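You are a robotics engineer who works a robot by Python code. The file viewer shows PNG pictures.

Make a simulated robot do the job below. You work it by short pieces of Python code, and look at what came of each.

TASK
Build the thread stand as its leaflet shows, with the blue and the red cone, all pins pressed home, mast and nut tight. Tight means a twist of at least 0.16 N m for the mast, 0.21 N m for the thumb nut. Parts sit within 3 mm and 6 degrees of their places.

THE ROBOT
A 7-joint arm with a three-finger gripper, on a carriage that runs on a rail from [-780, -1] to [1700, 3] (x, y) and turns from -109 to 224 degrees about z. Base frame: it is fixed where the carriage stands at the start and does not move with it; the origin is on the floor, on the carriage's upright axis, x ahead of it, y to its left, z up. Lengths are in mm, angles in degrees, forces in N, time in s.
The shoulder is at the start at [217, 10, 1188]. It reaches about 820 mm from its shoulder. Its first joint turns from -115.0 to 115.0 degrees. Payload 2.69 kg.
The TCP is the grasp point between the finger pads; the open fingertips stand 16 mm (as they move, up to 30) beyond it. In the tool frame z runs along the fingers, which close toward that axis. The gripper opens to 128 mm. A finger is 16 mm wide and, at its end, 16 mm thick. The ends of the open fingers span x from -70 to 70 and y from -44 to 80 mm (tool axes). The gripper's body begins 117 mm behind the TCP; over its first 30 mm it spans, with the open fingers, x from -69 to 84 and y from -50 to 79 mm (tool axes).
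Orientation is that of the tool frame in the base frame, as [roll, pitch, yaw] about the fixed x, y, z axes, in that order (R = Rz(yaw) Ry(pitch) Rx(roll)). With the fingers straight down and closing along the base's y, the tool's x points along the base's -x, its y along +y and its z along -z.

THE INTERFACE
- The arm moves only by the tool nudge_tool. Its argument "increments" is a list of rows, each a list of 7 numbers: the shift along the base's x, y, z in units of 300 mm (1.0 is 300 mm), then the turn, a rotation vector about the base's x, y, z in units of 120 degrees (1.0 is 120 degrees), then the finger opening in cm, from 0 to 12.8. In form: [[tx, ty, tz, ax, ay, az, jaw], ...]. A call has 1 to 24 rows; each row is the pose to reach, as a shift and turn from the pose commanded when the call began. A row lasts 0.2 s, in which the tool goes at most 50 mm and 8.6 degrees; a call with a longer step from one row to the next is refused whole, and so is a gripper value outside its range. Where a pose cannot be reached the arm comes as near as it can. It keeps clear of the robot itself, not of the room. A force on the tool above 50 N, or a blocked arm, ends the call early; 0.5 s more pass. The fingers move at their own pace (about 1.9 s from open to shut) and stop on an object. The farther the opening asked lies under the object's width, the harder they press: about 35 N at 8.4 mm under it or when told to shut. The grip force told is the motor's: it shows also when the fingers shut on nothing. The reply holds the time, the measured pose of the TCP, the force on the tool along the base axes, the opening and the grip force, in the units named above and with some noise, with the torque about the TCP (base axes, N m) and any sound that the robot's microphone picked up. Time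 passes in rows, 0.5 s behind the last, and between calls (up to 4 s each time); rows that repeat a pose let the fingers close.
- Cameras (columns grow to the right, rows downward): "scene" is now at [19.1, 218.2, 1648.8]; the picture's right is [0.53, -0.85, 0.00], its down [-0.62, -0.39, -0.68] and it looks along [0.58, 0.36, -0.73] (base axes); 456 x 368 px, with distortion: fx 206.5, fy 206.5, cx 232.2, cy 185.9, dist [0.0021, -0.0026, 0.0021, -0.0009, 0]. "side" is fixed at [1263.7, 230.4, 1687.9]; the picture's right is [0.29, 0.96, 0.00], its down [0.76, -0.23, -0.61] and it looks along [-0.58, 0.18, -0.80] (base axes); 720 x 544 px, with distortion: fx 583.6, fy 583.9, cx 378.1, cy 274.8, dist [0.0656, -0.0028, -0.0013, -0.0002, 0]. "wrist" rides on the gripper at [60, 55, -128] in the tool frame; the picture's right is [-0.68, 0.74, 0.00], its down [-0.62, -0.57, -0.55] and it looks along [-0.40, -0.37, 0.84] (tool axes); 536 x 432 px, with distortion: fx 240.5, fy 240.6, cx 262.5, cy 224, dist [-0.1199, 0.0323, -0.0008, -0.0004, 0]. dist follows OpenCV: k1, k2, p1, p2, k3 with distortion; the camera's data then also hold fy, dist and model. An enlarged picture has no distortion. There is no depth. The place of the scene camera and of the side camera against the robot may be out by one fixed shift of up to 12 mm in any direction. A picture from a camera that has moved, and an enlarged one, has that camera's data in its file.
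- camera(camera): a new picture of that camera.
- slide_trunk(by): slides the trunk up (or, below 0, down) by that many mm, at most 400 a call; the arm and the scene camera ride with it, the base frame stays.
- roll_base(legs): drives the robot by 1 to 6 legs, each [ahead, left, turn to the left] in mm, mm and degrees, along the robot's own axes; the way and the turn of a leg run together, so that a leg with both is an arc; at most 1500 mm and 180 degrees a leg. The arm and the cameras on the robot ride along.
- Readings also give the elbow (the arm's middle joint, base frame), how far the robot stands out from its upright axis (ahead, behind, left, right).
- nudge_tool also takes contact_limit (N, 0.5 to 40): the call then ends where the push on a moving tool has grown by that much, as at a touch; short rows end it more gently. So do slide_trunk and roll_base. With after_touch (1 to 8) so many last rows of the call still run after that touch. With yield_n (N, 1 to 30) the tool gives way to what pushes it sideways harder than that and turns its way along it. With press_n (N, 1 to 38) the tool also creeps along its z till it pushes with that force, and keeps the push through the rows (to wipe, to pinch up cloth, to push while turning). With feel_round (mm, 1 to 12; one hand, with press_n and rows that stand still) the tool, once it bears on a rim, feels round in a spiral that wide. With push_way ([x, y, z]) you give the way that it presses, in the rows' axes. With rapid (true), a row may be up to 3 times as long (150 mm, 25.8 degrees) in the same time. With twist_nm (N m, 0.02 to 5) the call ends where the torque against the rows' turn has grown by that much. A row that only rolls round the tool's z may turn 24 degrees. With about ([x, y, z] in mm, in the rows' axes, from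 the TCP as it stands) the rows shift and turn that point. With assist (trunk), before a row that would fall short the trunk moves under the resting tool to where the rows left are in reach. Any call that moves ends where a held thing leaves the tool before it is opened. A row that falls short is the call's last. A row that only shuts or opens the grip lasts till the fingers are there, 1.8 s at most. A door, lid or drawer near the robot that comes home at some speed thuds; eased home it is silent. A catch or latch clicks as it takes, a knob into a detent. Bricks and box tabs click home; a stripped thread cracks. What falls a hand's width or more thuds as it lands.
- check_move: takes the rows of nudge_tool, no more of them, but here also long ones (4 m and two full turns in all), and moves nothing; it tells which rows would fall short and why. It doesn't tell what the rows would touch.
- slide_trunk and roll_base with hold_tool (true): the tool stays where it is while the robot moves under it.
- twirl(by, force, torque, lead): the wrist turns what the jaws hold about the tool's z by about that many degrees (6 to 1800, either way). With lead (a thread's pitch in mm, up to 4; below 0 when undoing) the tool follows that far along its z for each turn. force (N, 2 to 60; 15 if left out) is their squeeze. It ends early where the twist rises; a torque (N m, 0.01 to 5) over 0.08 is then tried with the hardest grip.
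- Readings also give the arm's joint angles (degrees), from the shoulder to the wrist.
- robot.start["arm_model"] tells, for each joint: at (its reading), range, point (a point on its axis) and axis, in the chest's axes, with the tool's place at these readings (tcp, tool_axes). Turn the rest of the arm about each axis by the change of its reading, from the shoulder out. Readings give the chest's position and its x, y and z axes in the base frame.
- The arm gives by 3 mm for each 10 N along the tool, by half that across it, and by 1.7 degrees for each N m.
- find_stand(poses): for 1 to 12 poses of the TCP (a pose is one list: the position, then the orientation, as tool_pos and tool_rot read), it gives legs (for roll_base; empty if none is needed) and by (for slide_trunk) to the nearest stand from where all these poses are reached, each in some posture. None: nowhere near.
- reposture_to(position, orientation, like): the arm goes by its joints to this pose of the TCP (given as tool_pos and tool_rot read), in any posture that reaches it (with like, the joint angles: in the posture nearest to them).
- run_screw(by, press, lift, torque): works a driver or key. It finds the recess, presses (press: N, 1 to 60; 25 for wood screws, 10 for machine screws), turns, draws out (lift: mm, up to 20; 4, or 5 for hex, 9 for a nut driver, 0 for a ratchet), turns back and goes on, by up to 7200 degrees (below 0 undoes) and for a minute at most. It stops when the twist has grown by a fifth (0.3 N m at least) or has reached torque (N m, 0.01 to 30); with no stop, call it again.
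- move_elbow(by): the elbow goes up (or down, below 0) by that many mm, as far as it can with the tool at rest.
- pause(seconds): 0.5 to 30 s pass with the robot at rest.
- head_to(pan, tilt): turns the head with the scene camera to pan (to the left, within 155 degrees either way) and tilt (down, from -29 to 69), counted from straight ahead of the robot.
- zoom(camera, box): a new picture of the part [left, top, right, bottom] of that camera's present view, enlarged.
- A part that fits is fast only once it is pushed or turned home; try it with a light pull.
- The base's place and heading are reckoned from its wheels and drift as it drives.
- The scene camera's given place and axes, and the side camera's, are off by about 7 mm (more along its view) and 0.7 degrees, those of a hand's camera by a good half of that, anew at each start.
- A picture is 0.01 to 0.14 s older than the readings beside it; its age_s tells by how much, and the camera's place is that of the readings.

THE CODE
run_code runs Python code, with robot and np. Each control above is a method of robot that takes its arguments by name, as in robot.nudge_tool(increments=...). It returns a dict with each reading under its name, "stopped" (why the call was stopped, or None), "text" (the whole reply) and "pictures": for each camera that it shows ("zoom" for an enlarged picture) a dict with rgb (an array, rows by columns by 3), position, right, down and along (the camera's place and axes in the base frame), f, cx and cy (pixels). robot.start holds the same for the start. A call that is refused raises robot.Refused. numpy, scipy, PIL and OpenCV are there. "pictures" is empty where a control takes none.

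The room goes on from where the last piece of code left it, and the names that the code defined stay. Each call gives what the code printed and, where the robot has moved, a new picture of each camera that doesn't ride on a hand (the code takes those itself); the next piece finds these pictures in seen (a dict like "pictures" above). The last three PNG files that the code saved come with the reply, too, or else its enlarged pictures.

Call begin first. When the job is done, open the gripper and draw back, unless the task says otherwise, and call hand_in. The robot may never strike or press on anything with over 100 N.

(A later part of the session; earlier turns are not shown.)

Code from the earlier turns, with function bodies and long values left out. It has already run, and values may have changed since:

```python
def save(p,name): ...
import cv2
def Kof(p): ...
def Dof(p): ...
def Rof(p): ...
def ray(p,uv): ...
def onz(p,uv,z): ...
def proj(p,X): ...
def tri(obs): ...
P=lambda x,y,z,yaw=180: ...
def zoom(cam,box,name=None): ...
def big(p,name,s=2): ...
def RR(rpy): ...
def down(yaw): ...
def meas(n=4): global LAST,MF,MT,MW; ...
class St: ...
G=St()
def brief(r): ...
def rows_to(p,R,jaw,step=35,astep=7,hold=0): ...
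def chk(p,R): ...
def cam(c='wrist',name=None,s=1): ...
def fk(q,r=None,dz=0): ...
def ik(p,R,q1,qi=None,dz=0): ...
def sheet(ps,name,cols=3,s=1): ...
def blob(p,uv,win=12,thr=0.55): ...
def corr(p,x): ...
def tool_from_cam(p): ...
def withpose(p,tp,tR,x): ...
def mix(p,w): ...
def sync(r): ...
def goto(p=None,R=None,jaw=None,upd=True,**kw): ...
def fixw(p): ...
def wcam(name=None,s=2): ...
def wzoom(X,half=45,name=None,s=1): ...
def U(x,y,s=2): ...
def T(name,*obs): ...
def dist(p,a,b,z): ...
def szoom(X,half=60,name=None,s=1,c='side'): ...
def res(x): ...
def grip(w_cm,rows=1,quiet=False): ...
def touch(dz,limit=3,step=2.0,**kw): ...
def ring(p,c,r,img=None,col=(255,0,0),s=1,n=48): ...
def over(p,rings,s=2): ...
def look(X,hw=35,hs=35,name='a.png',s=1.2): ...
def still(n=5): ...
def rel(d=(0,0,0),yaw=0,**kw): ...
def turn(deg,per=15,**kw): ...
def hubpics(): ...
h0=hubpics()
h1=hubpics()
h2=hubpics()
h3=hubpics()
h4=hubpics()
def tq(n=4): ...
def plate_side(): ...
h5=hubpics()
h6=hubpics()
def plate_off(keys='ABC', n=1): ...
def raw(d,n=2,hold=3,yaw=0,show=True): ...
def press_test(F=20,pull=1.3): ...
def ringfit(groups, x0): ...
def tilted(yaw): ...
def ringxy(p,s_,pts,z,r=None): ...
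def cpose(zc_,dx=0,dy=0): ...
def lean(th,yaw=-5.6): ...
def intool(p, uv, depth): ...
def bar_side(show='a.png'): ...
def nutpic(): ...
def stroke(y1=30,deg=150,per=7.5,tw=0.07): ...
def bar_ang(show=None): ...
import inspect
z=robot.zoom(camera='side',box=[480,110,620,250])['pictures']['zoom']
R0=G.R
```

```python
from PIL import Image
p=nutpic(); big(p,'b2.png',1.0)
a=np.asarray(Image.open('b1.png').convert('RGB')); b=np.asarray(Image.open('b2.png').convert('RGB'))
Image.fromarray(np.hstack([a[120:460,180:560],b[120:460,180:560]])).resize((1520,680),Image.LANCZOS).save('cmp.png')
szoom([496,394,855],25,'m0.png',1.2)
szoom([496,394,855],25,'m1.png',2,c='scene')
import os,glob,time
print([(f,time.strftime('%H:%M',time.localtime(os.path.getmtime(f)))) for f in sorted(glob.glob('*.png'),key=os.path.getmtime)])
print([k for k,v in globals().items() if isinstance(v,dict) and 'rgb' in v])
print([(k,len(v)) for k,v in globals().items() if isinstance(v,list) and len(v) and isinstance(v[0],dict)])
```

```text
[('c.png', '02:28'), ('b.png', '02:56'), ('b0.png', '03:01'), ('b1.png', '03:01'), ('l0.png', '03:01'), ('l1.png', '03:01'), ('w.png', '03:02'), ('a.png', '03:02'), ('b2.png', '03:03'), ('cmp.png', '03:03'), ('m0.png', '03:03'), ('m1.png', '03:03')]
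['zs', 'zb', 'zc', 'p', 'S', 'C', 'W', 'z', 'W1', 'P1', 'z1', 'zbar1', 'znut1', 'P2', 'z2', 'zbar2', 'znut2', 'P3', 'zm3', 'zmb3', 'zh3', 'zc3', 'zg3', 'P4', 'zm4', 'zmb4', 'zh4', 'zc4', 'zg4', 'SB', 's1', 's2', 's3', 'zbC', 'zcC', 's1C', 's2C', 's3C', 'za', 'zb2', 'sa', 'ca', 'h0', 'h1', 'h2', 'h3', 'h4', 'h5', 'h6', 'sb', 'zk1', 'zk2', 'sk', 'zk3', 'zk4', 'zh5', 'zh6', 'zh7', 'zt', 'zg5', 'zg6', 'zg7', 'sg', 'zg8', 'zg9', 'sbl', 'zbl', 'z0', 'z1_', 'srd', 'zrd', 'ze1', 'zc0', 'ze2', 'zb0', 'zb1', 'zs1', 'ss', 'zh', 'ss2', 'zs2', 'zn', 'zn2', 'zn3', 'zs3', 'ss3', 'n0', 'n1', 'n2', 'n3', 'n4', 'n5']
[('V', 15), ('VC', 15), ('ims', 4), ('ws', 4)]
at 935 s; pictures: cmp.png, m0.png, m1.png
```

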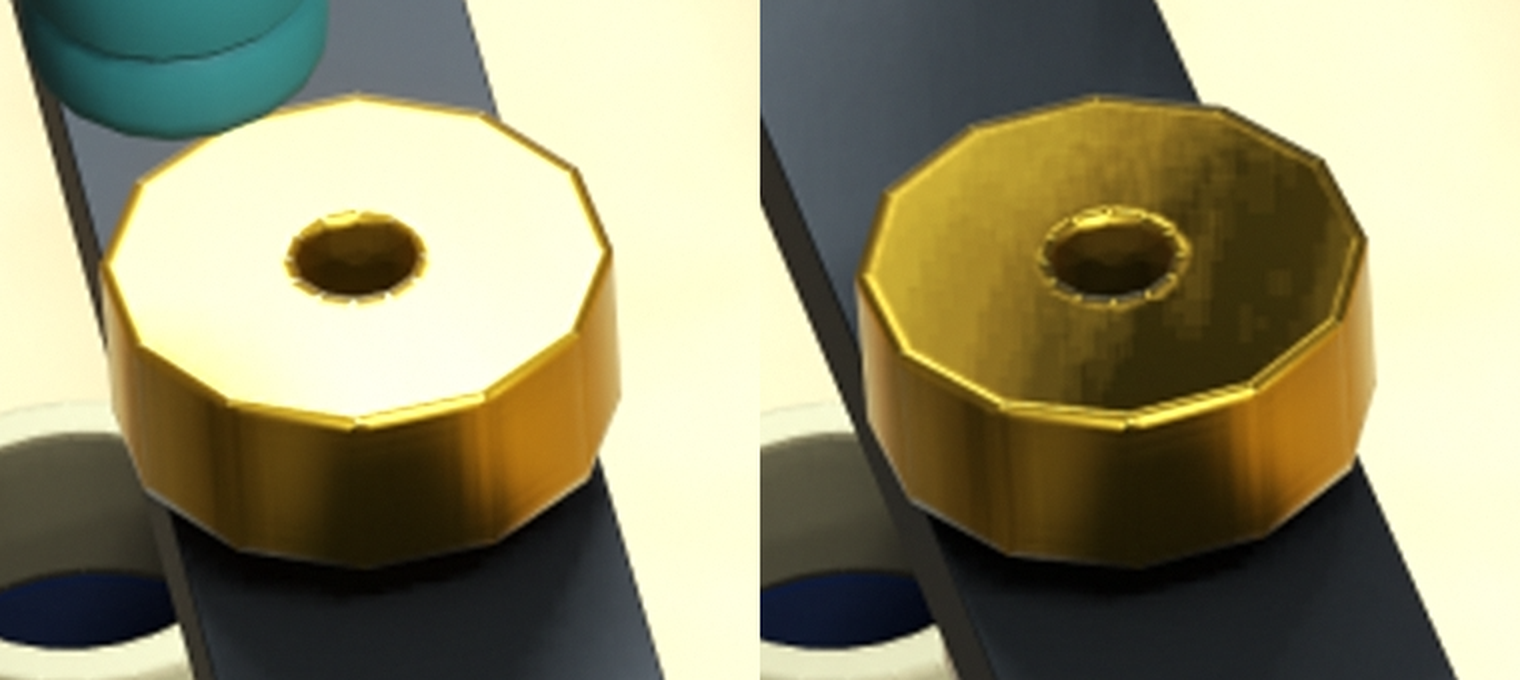

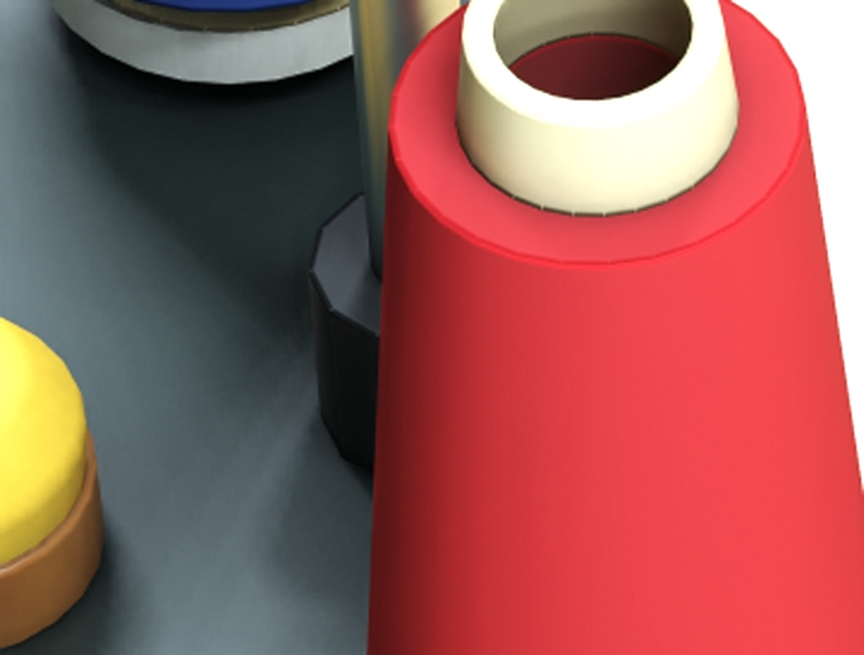

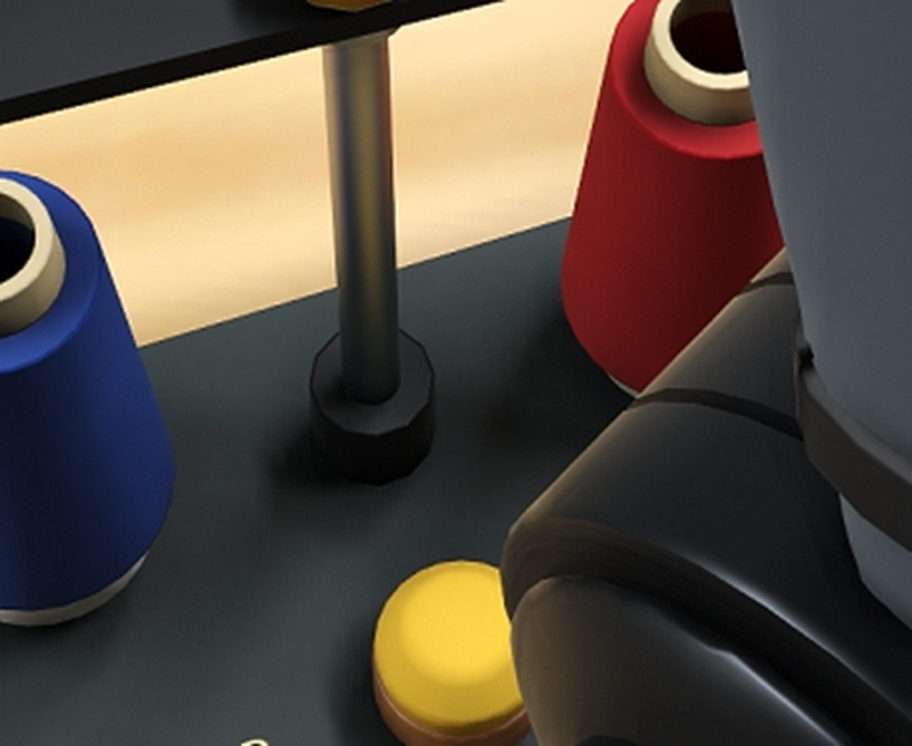

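```python
print(plate_side())
Xf=np.array([496,394,857.])
for k,v in list(globals().items()):
    if isinstance(v,dict) and 'rgb' in v:
        try:
            uv=proj(v,Xf)[0]; h,w=np.asarray(v['rgb']).shape[:2]
            d=np.linalg.norm(np.array(v['position'])-Xf)
            if 0<uv[0]<w and 0<uv[1]<h: print(k,np.round(v['position']),'px/mm',round(v['f']/d,1),np.round(uv))
        except Exception as e: print(k,e)
```

```text
({'A': array([426.05, 386.16, 841.2 ]), 'B': None, 'C': None}, {'position': array([1269.63,  233.94, 1680.25]), 'right': array([ 0.29,  0.96, -0.  ]), 'down': array([ 0.76, -0.23, -0.61]), 'along': array([-0.58,  0.17, -0.79]), 'f': 2667.0, 'cx': 533.6, 'cy': 499.7, 'age_s': 0.124, 'rgb': array([[[171, 177, 173],
        [172, 178, 175],
        [170, 178, 174],
        ...,
        [255, 255, 214],
        [255, 255, 215],
        [255, 255, 216]],

       [[170, 177, 173],
        [171, 177, 173],
        [171, 178, 174],
        ...,
        [255, 255, 213],
        [255, 255, 215],
        [255, 254, 214]],

       [[171, 178, 175],
        [172, 179, 174],
        [171, 178, 173],
        ...,
        [254, 255, 212],
        [255, 255, 214],
        [255, 255, 215]],

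       ...,

       [[109, 111, 103],
        [109, 111, 103],
        [109, 110, 103],
        ...,
        [248, 239, 196],
        [248, 239, 196],
        [249, 240, 197]],

       [[110, 111, 103],
        [110, 111, 103],
        [109, 110, 102],
        ...,
        [248, 239, 196],
        [247, 238, 195],
        [248, 240, 196]],

       [[110, 111, 103],
        [111, 111, 104],
        [110, 111, 103],
        ...,
        [248, 239, 195],
        [249, 240, 197],
        [247, 239, 196]]], shape=(546, 720, 3), dtype=uint8)})
zs [  19.  218. 1649.] px/mm 0.7 [199. 254.]
zb [1264.  230. 1688.] px/mm 2.3 [374. 223.]
S [1264.  230. 1688.] px/mm 0.5 [343. 214.]
C [ 426.   53. 1677.] px/mm 0.2 [227. 230.]
W [ 747.  450. 1041.] px/mm 0.8 [431. 264.]
W1 [ 437.  371. 1106.] px/mm 0.9 [246. 140.]
P2 [ 770.  390. 1111.] px/mm 0.6 [419. 228.]
P4 [1005.  414. 1196.] px/mm 0.4 [446. 268.]
SB [1264.  230. 1688.] px/mm 0.5 [343. 214.]
zbC [1270.  234. 1680.] px/mm 2.3 [370. 210.]
h0 [1270.  234. 1680.] px/mm 7.9 [364. 277.]
h1 [1270.  234. 1680.] px/mm 7.9 [364. 277.]
h2 [1270.  234. 1680.] px/mm 7.9 [364. 277.]
h3 [1270.  234. 1680.] px/mm 7.9 [364. 277.]
h4 [1270.  234. 1680.] px/mm 7.9 [364. 277.]
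h5 [1270.  234. 1680.] px/mm 7.9 [364. 277.]
h6 [1270.  234. 1680.] px/mm 7.9 [364. 277.]
zt [ 633.  442. 1156.] px/mm 2.7 [158.  36.]
zs1 [ 538.  378. 1216.] px/mm 4.2 [210.  27.]
at 935 s; pictures: 1042_zoom.png
```

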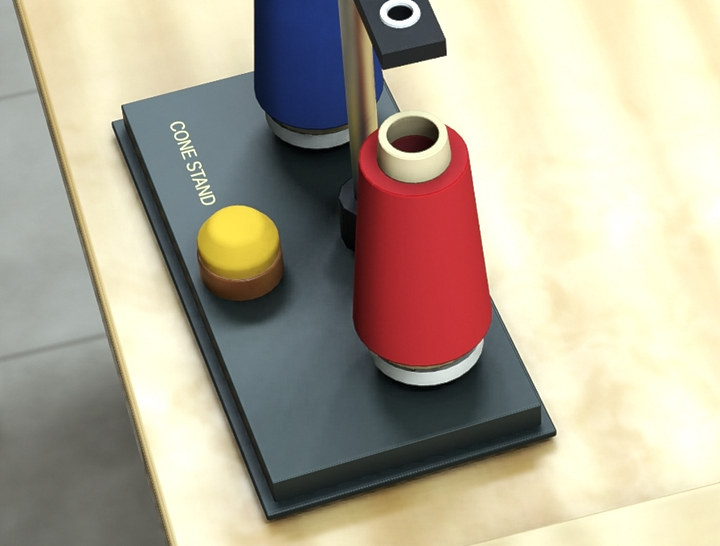

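```python
def rect(p,z,c=(496,394),half=20,res=20):
    xs=np.arange(-half,half,1/res); 
    # picture: right=+y, down=+x (as seen from the side camera)
    Y,X=np.meshgrid(c[1]+xs,c[0]+xs)
    P=np.stack([X.ravel(),Y.ravel(),np.full(X.size,z)],1)
    uv=proj(p,P).astype(np.float32)
    return cv2.remap(np.asarray(p['rgb']).astype(np.uint8),uv[:,0].reshape(X.shape),uv[:,1].reshape(X.shape),cv2.INTER_CUBIC)
hn=szoom([496,394,857],25)
gam=lambda a:(255*(a/255.)**0.55).astype(np.uint8)
sheet([gam(np.asarray(q['rgb'])[100:450,190:540]) for q in [h0,h1,h2,h3,h4,h5,h6,hn]],'cmp.png',cols=4,s=1.1)
print(hn['cx'],hn['cy'],hn['f'],h6['cx'],h6['cy'],h6['f'])
```

```text
875.4 1188.6 8417.7 919.2 1261.2 9048.9
at 935 s; pictures: cmp.png
```

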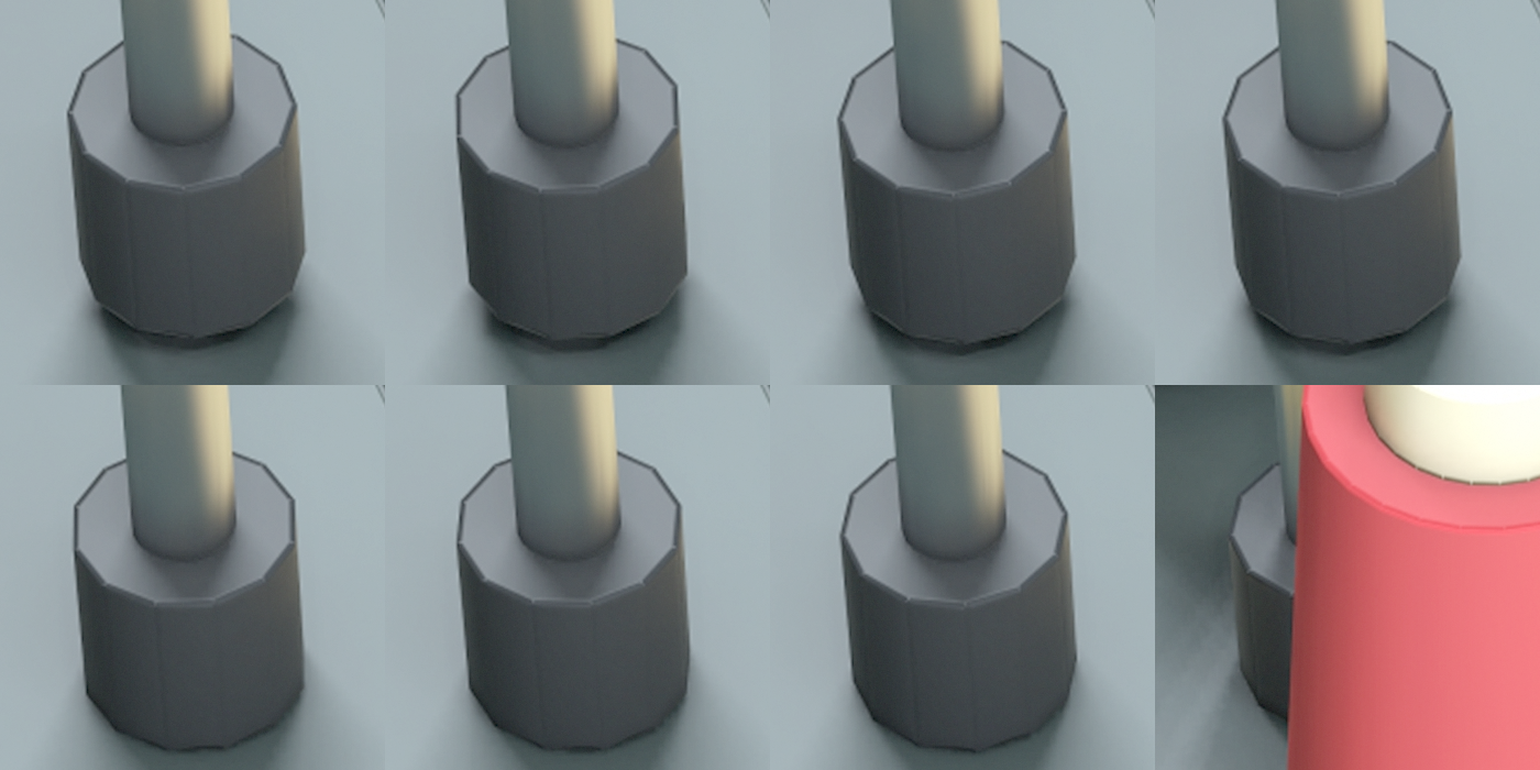

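```python
def footpic(n=4):
    ims=[rect(szoom([496,394,857],23),864,half=18,res=20).astype(float) for i in range(n)]
    return np.mean(ims,0)
f0=footpic()
r6=rect(h6,864,half=18,res=20); r5=rect(h5,864,half=18,res=20)
g2=lambda a:(255*np.clip(a/140.,0,1)**0.7).astype(np.uint8)
sheet([g2(r5[:,:400]),g2(r6[:,:400]),g2(f0[:,:400])],'cmp.png',cols=3,s=1.25)
```

```text
at 935 s; pictures: cmp.png
```

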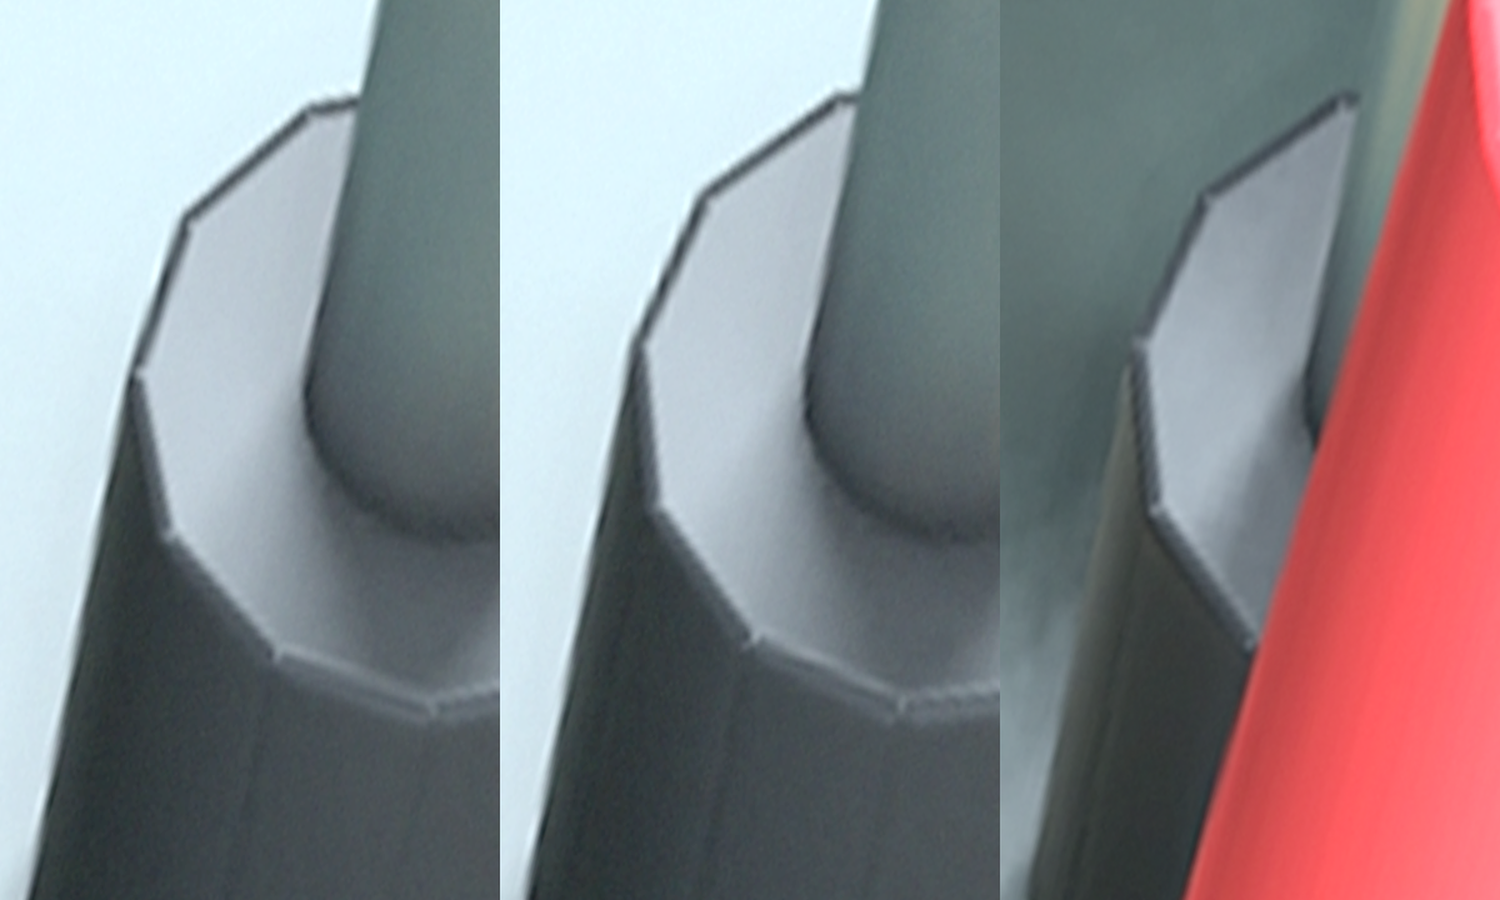

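```python
for i in range(6):
    r=raw([0,-1.4,0])
    a=bar_ang(); print(a)
    F=np.array(r.get('mean force',r['ft_force']))
    if np.linalg.norm(F)>4.2 or np.mean(list(a.values()))>2.2: break
f1=footpic()
raw([0,8,0],n=3)
print(bar_ang('a.png'))
sheet([g2(r6[:,:400]),g2(f0[:,:400]),g2(f1[:,:400])],'cmp.png',cols=3,s=1.25)
big(nutpic(),'b3.png',1)
```

```text
raw [ 0.  -1.4  0. ] cmd z 1048.7 pos [407.9, 423.4, 1048.8] F [0.9, 2.98, 0.39] T [0.03, -0.04, 0.07]  []
{1: -1.67, -1: -1.36}
  raw [ 0.  -1.4  0. ] cmd z 1048.7 pos [407.2, 420.2, 1049.0] F [0.74, 2.85, 0.43] T [0.03, -0.08, 0.07]  []
{1: -0.59, -1: -0.28}
  raw [ 0.  -1.4  0. ] cmd z 1048.7 pos [408.4, 421.1, 1048.7] F [0.66, 3.03, 0.33] T [0.04, -0.03, 0.09]  []
{1: 0.66, -1: 1.07}
  raw [ 0.  -1.4  0. ] cmd z 1048.7 pos [407.5, 418.5, 1049.1] F [0.59, 2.9, -1.33] T [0.07, 0.02, 0.08]  []
{1: 1.76, -1: 2.14}
  raw [ 0.  -1.4  0. ] cmd z 1048.7 pos [408.7, 417.8, 1048.6] F [0.37, 2.95, -0.12] T [0.08, 0.02, 0.11]  []
{1: 2.91, -1: 3.28}
  raw [0. 8. 0.] cmd z 1048.7 pos [407.0, 424.4, 1048.9] F [-0.02, 0.09, -0.31] T [-0.02, 0.03, 0.0]  []
{1: 3.42, -1: 3.48}
at 942 s; pictures: scene, side, a.png, cmp.png, b3.png
```

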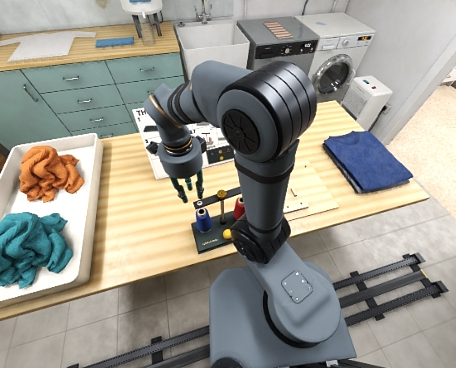

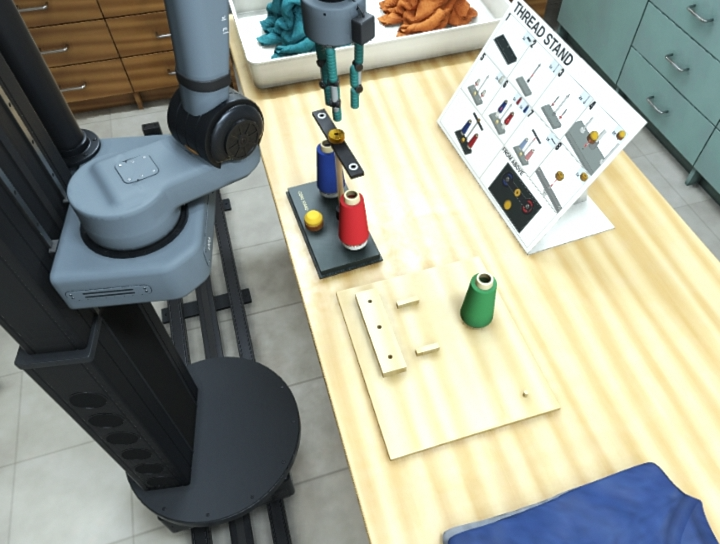

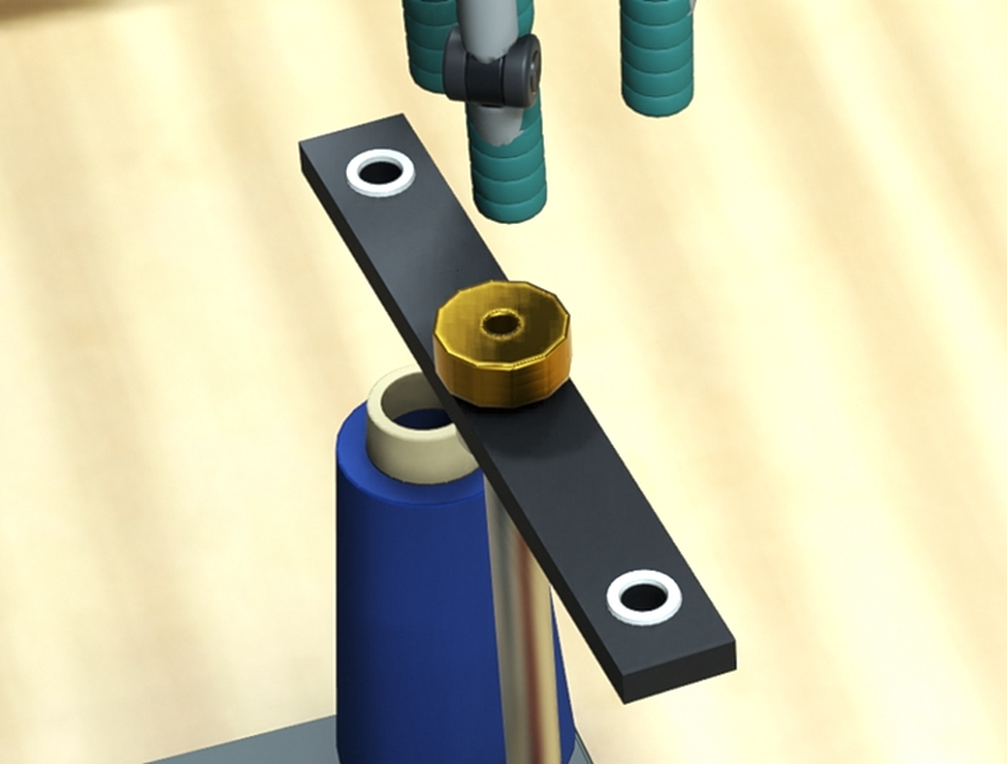

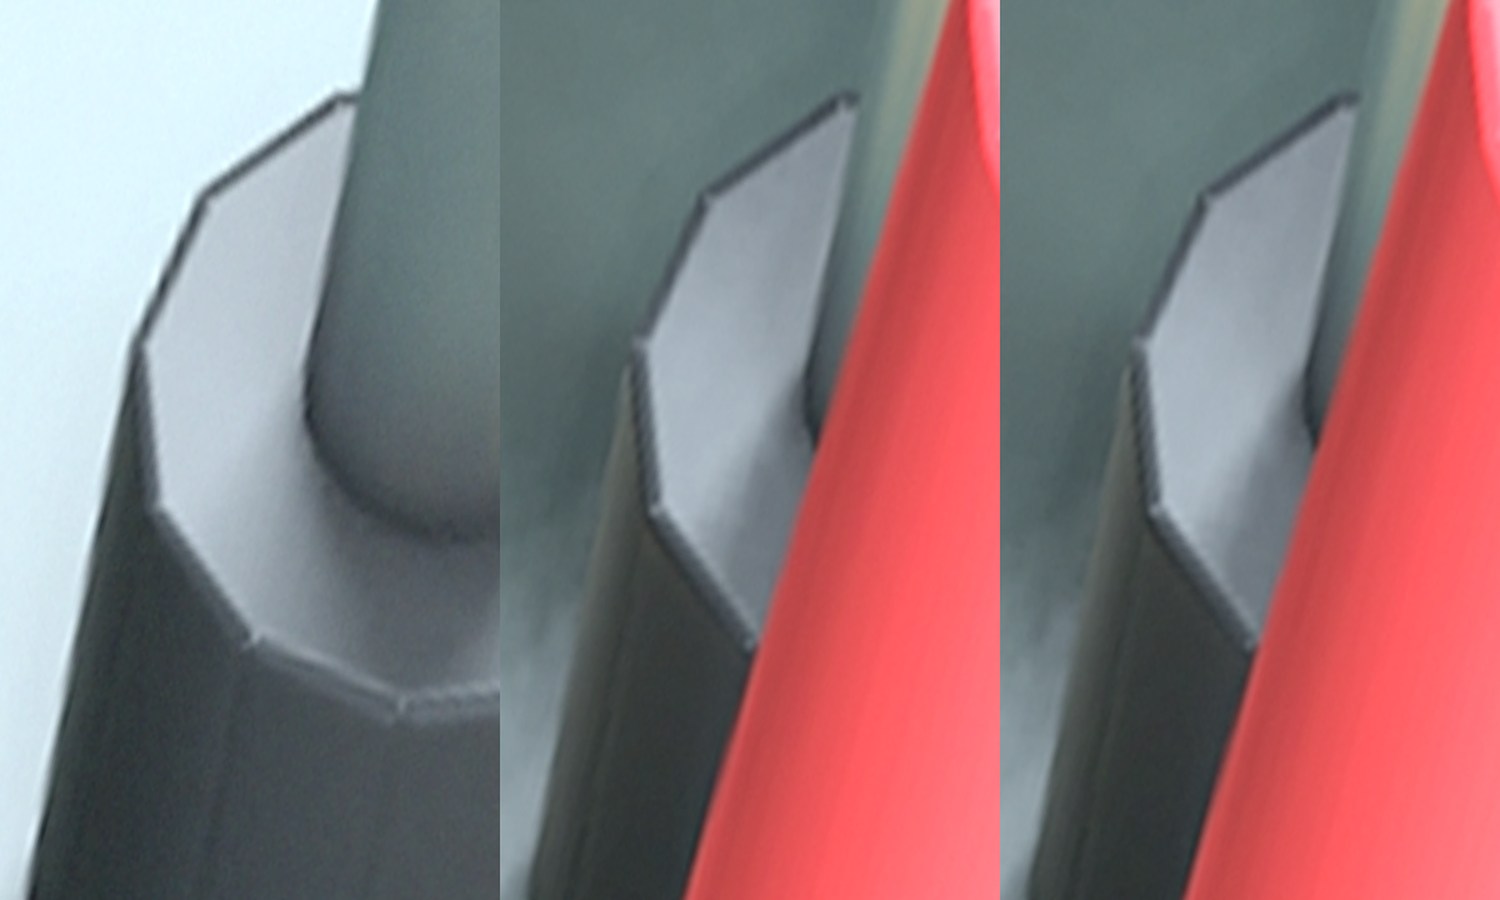

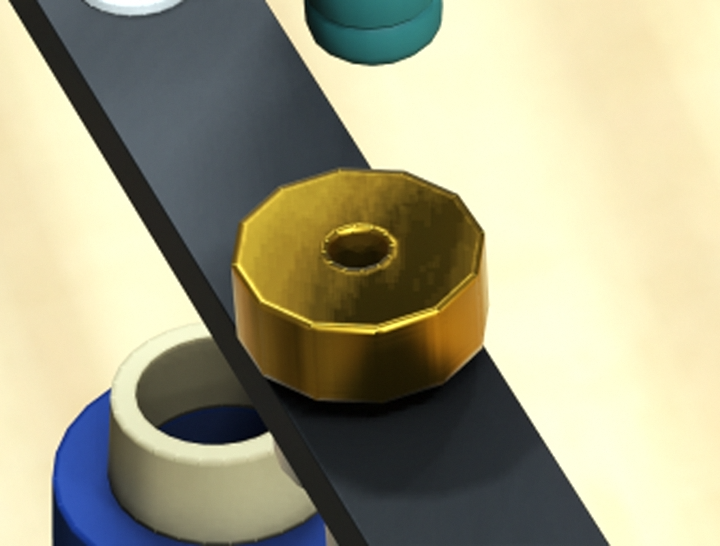

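```python
rel((0,0,55))
def nut_ang(show=None):
    p=nutpic(); im=rect(p,1044,c=(495.2,394.47),half=20,res=15)
    if show: big({'rgb':im},show,1.2)
    return im
im=nut_ang('n.png')
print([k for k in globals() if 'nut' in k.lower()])
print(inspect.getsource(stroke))
```

```text
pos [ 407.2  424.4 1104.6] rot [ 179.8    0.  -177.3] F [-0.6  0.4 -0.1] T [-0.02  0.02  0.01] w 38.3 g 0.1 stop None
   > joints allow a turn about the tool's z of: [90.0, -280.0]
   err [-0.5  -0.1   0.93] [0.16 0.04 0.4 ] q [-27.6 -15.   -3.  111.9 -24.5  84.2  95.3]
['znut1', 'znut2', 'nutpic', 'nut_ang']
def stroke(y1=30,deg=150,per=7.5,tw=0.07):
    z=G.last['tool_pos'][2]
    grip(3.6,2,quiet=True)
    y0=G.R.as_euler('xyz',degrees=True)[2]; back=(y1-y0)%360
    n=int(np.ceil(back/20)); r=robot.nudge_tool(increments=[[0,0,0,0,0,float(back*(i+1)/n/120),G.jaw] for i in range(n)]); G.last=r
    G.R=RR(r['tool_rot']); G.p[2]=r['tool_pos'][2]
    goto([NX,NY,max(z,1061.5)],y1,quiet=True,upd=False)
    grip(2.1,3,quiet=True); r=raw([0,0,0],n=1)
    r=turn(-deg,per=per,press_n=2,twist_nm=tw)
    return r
at 943 s; pictures: scene, side, n.png
```

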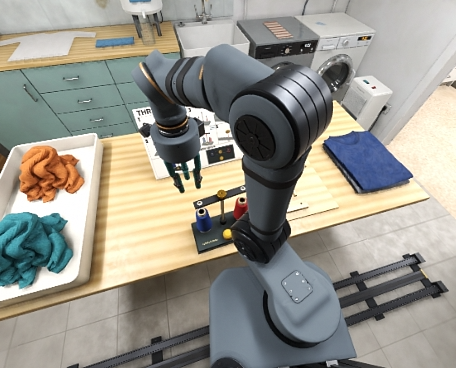

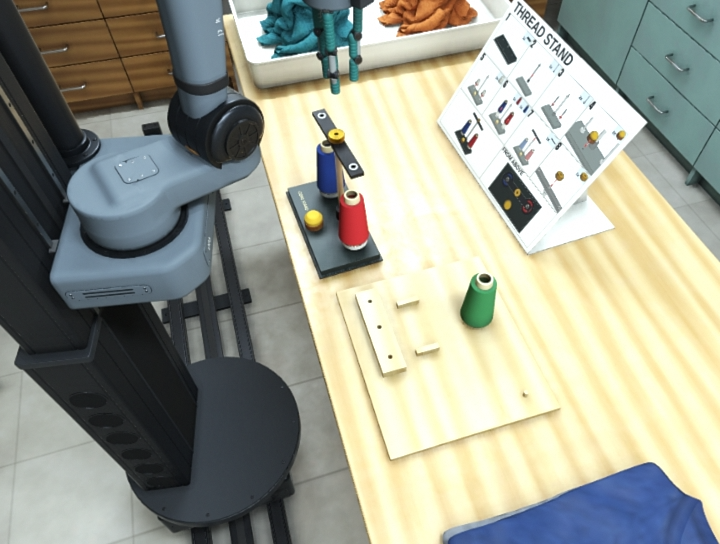

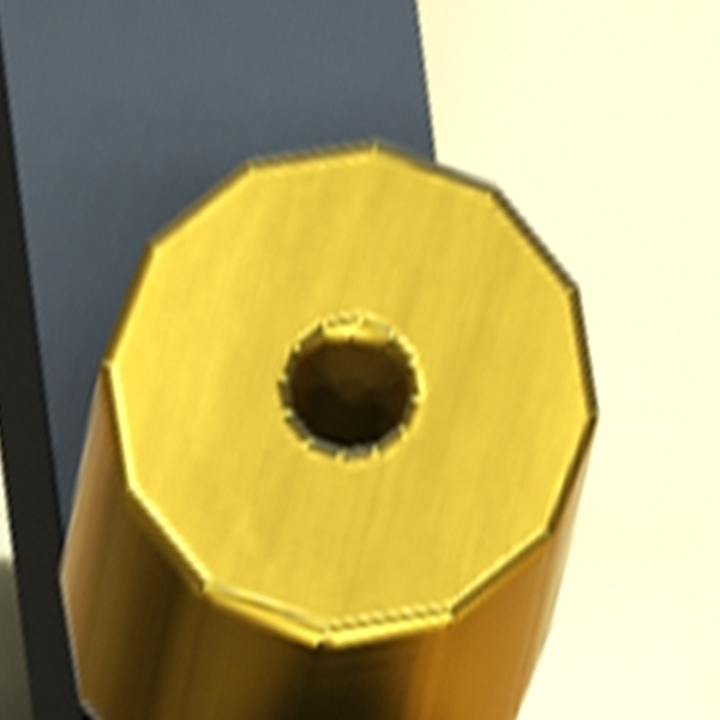

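```python
goto([496.5,394,1104],-140.5,jaw=3.8)
goto([496.5,394,1075],-140.5)
r=touch(1061.7-G.p[2],limit=3,step=3)
t0,_=tq(8); print('zero',t0)
grip(2.4,2); grip(0,3)
r=still(5)
print(tq(4)[0], bar_ang('a.png'))
```

```text
pos [ 495.7  394.5 1102.9] rot [ 180.     0.2 -140.3] F [ 0.2 -1.  -0.1] T [-0.01 -0.01 -0.02] w 38.3 g 0.1 stop None
   > joints allow a turn about the tool's z of: [140.0, -240.0]
   err [-0.8  0.5 -1.1] [ 0.13 -0.15  0.2 ] q [-10.4 -27.3 -13.6 122.3 -24.5  84.4  53.4]
pos [ 496.9  393.8 1075.8] rot [ 179.9    0.1 -140.4] F [0.2 0.1 0.2] T [ 0.01 -0.04  0.01] w 38.3 g 0.1 stop None
   > joints allow a turn about the tool's z of: [140.0, -240.0]
   err [ 0.4 -0.2  0.8] [ 0.14 -0.01  0.1 ] q [-11.  -26.5 -12.3 128.2 -21.2  75.5  56.4]
pos [ 496.3  392.1 1061.7] rot [ 179.9    0.1 -140.4] F [-0.4  0.1  0.5] T [-0.03 -0.05 -0.01] w 38.3 g 0.1 stop None
   > joints allow a turn about the tool's z of: [140.0, -240.0]
zero [0.01 0.01 0.01]
pos [ 496.4  393.4 1061.9] rot [ 179.9    0.1 -140.3] F [-1.9  1.9 -1. ] T [0.08 0.04 0.02] w 26.2 g 6.4 stop None
   > mean force: [-1.48, 1.61, 0.03]
   > joints allow a turn about the tool's z of: [140.0, -240.0]
pos [ 496.6  393.7 1061.9] rot [ 179.9   -0.2 -140.1] F [-2.   0.9  0.3] T [-0.02 -0.02  0.04] w 25.5 g 31.7 stop None
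   > mean force: [-1.9, 1.34, 0.25]
   > joints allow a turn about the tool's z of: [140.0, -240.0]
pos [ 496.6  393.7 1061.9] rot [ 179.9   -0.3 -140.1] F [-2.4  0.9 -0.6] T [-0.01  0.03  0.04] w 25.5 g 31.5 stop None
   > mean force: [-2.04, 1.35, 0.41]
   > joints allow a turn about the tool's z of: [140.0, -240.0]
[0.   0.06 0.02] {1: 3.23}
at 956 s; pictures: scene, side, a.png
```

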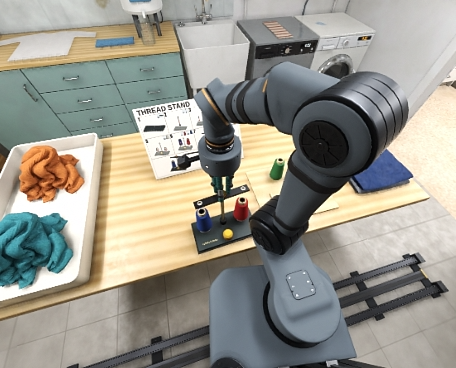

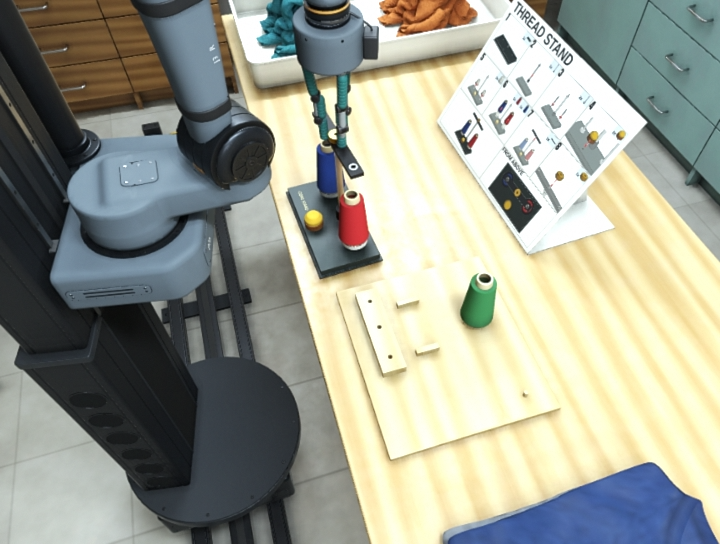

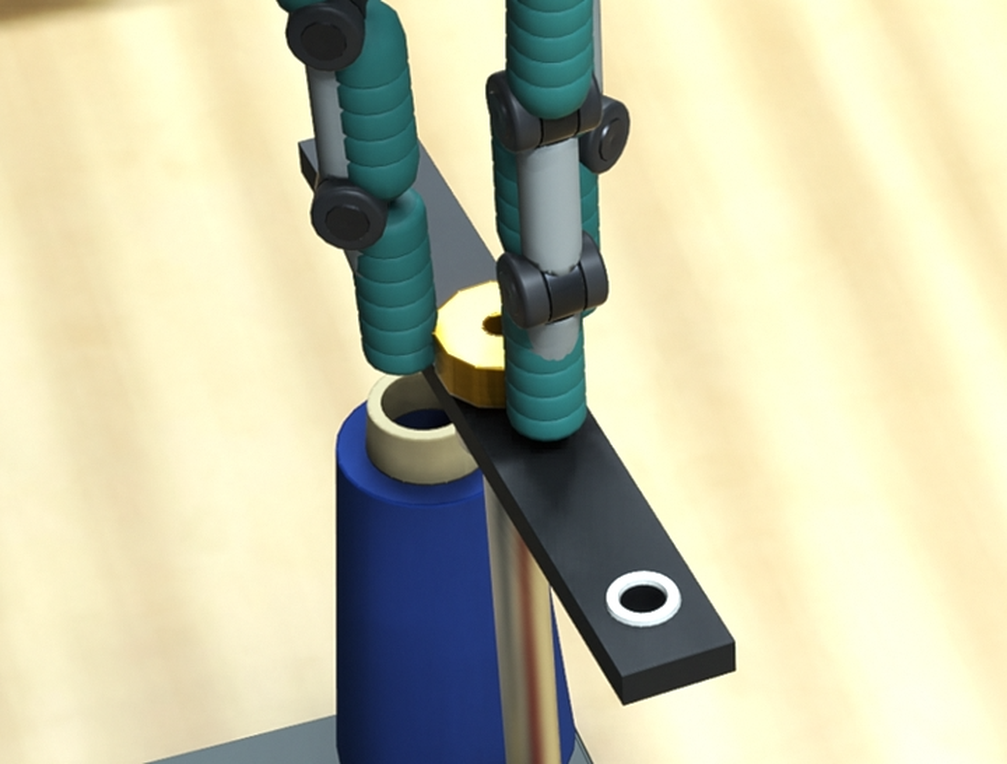

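```python
raw([-0.3,0.2,0],n=1)
LOG=[]; tot=0
for i in range(12):
    raw([0,0,0],n=2,hold=1,yaw=-3,show=False); tot+=3
    t,r=tq(4); a=bar_ang(); LOG.append((tot,t[2],a))
    print(tot,'yaw',r['tool_rot'][2],'Tz %.3f'%t[2],'F',r.get('mean force'),'w',r.get('opening',r.get('gripper_width')),a)
    if t[2]>0.17: break
print(r.keys())
bar_ang('a.png')
```

```text
raw [-0.3  0.2  0. ] cmd z 1061.7 pos [496.4, 393.6, 1061.9] F [-0.92, 2.2, 0.35] T [-0.03, 0.04, 0.0]  []
3 yaw -143.2 Tz 0.045 F [-2.04, 1.6, 0.36] w None {1: 2.67}
6 yaw -146.3 Tz 0.068 F [-0.46, 0.42, 0.34] w None {1: 2.15}
9 yaw -149.1 Tz 0.065 F [-0.09, 0.07, -0.05] w None {1: 1.76}
12 yaw -152.4 Tz 0.080 F [-0.36, 2.18, 0.13] w None {1: 0.97}
15 yaw -155.2 Tz 0.068 F [-0.11, 2.64, 0.2] w None {1: 0.41}
18 yaw -158.1 Tz 0.065 F [0.05, 2.49, 0.36] w None {1: -0.1}
21 yaw -161.0 Tz 0.062 F [0.3, 0.03, 0.04] w None {1: -0.52}
24 yaw -164.4 Tz 0.073 F [-0.37, 0.18, 0.15] w None {1: -1.02}
27 yaw -167.0 Tz 0.070 F [-0.3, 0.15, -0.1] w None {1: -1.59}
30 yaw -170.2 Tz 0.100 F [0.45, 0.51, -0.2] w None {1: -2.23}
33 yaw -173.3 Tz 0.090 F [0.29, 0.25, 0.04] w None {1: -2.78}
36 yaw -176.4 Tz 0.083 F [0.46, 0.72, 0.11] w None {1: -3.55}
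dict_keys(['stopped', 'text', 'time', 'tool_pos', 'tool_rot', 'ft_force', 'mean force', 'torque', 'width', 'grasp_force', 'joint angles', 'elbow', 'trunk travel left (down, up)', 'robot x, y, heading', 'stands out', 'chest position', 'chest axes', 'head pan, tilt', 'pictures'])
at 990 s; pictures: scene, side, a.png
```

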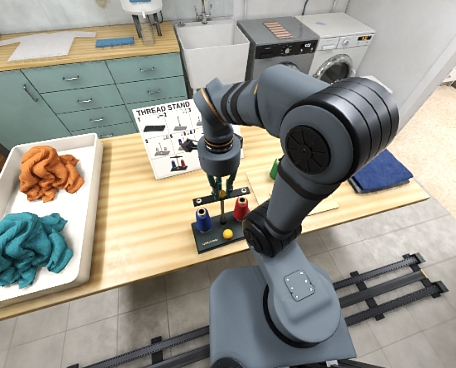

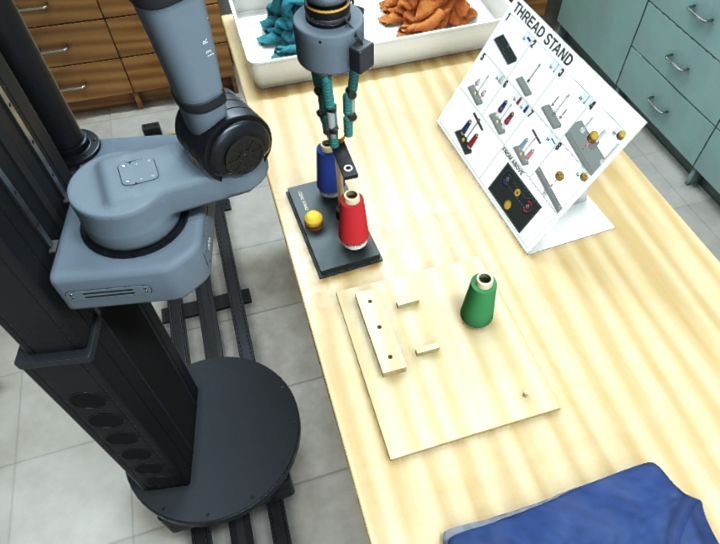

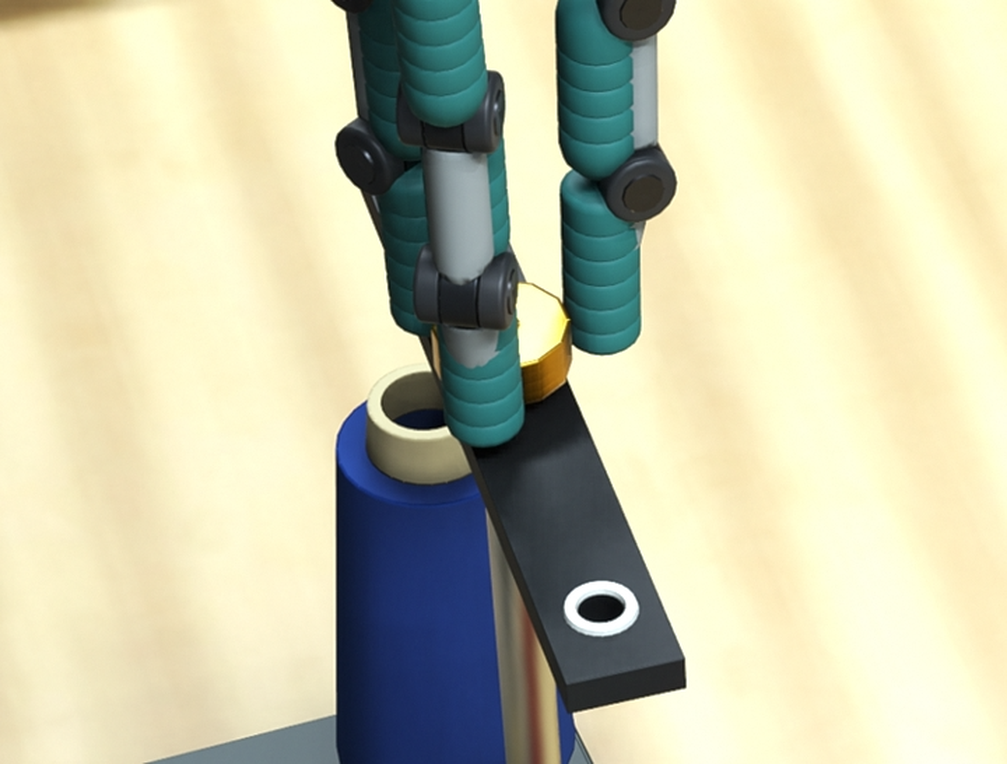

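```python
for i in range(14):
    raw([0,0,0],n=2,hold=1,yaw=-4,show=False); tot+=4
    t,r=tq(4); a=bar_ang(); LOG.append((tot,t[2],a))
    print(tot,'yaw',r['tool_rot'][2],'Tz %.3f'%t[2],'F',r.get('mean force'),'w',r['width'],a,'q7',r['joint angles'][6])
    if t[2]>0.15: break
bar_ang('a.png')
```

```text
40 yaw 179.7 Tz 0.102 F [0.67, 2.52, 0.13] w 25.6 {1: -6.9} q7 92.2
44 yaw 175.6 Tz 0.075 F [0.29, 0.67, -0.11] w 25.6 {1: -9.46} q7 95.6
48 yaw 171.8 Tz 0.075 F [0.78, 2.53, -0.3] w 25.6 {1: -10.15} q7 99.0
52 yaw 167.7 Tz 0.092 F [0.56, 2.33, 0.11] w 25.6 {1: -10.73} q7 102.4
56 yaw 163.7 Tz 0.095 F [-2.26, 0.78, 0.28] w 25.3 {1: -11.18} q7 105.5
60 yaw 160.0 Tz 0.092 F [-0.15, 0.58, -0.13] w 25.3 {1: -11.8} q7 109.2
64 yaw 155.6 Tz 0.110 F [0.77, 2.89, 0.24] w 25.3 {1: -12.53} q7 112.9
68 yaw 151.7 Tz 0.117 F [0.75, 2.43, 0.38] w 25.3 {1: -13.14} q7 116.2
72 yaw 147.7 Tz 0.095 F [1.01, 2.73, 0.62] w 25.3 {1: -13.74} q7 119.5
76 yaw 143.6 Tz 0.117 F [1.07, 2.62, 0.28] w 25.3 {1: -14.54} q7 123.1
80 yaw 139.6 Tz 0.118 F [0.59, 2.78, 0.39] w 25.4 {1: -15.18} q7 126.4
84 yaw 135.8 Tz 0.085 F [1.0, 2.23, 0.56] w 25.4 {1: -15.56} q7 129.7
88 yaw 131.9 Tz 0.122 F [0.28, 2.02, 0.18] w 26.4 {1: -15.98} q7 133.1
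92 yaw 127.7 Tz 0.120 F [0.24, 0.09, -0.11] w 26.4 {1: -16.36} q7 136.7
at 1028 s; pictures: scene, side, a.png
```

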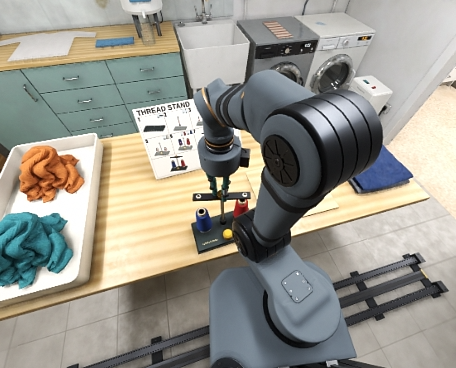

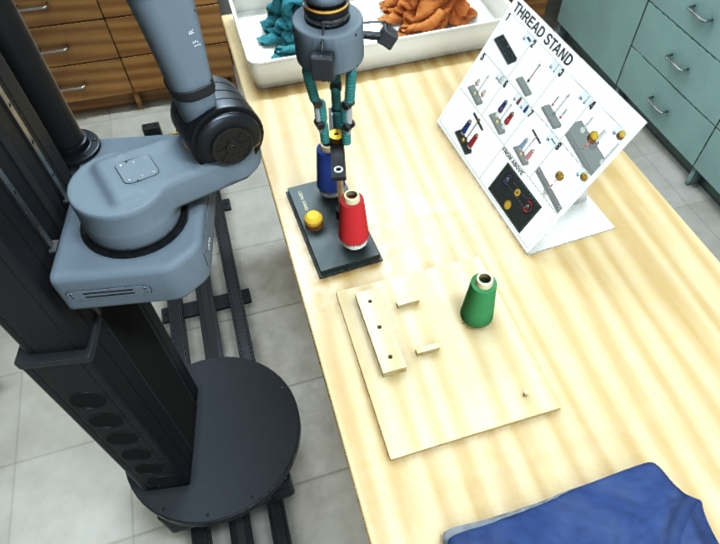

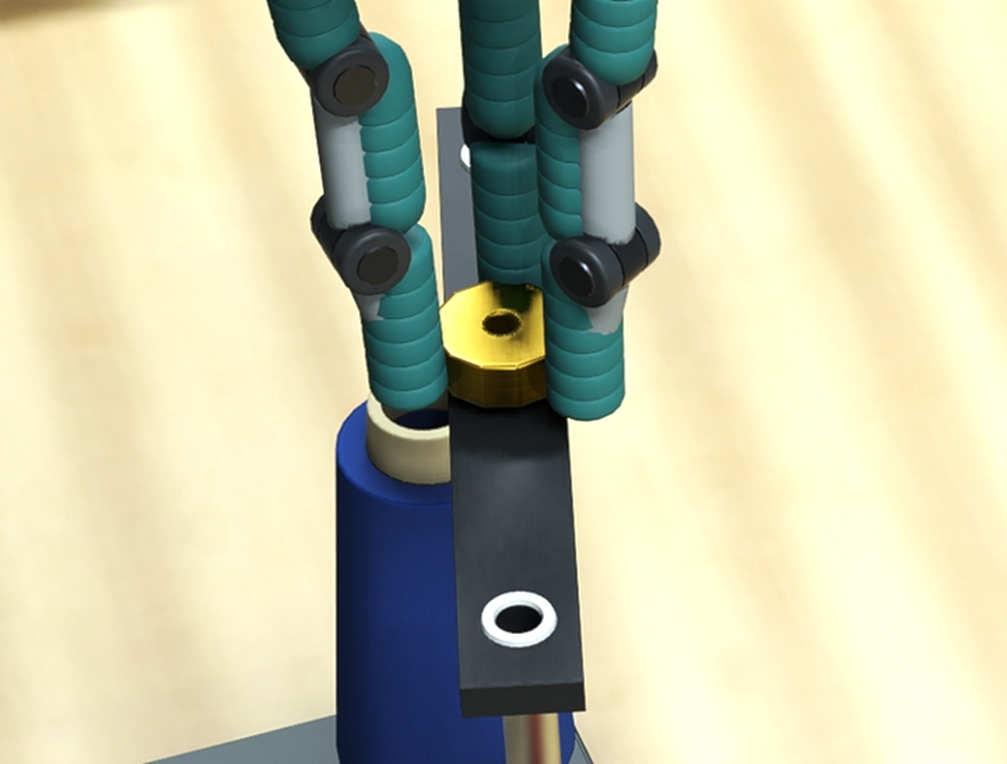

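```python
print(r['stands out'], r['robot x, y, heading'], r['chest position'], r['elbow'])
grip(3.8,2)
r=rel((0,0,45))
r=robot.nudge_tool(increments=[[0,0,0,0,0,float(150*(i+1)/8/120),G.jaw] for i in range(8)]); G.last=r; G.R=down(r['tool_rot'][2]); print(r['tool_rot'],r['joint angles'])
print(bar_ang())
nut_ang('n.png')
big(nutpic(),'b3.png',1.4)
szoom([496,394,1032],14,'m1.png',2,c='scene')
```

```text
[475.0, 403.0, 1563.0, 1333.0] [577.9, 1.6, 79.6] [577.1, 0.5, 1137.3] [548.4, 178.2, 1426.0]
pos [ 496.5  394.  1061.9] rot [-179.9   -0.1  127.7] F [ 0.4  0.7 -1. ] T [-0.03  0.    0.  ] w 38.4 g 0.0 stop None
   > mean force: [0.19, -0.2, -0.14]
   > joints allow a turn about the tool's z of: [40.0, -330.0]
pos [ 498.4  393.3 1107.4] rot [-180.    -0.2  127.7] F [-0.3 -0.3  0. ] T [0.02 0.01 0.  ] w 38.4 g 0.1 stop None
   > joints allow a turn about the tool's z of: [50.0, -330.0]
   err [ 2.12 -0.86  0.7 ] [0.16 0.15 0.18] q [-25.1  -0.9 -16.  123.5 -25.   85.9 133. ]
[-179.8, 0.1, -82.2] [-2.5, -40.5, -11.2, 119.6, -24.8, 85.1, 0.3]
{1: -16.28, -1: -16.16}
at 1032 s; pictures: scene, side, n.png, b3.png, m1.png
```

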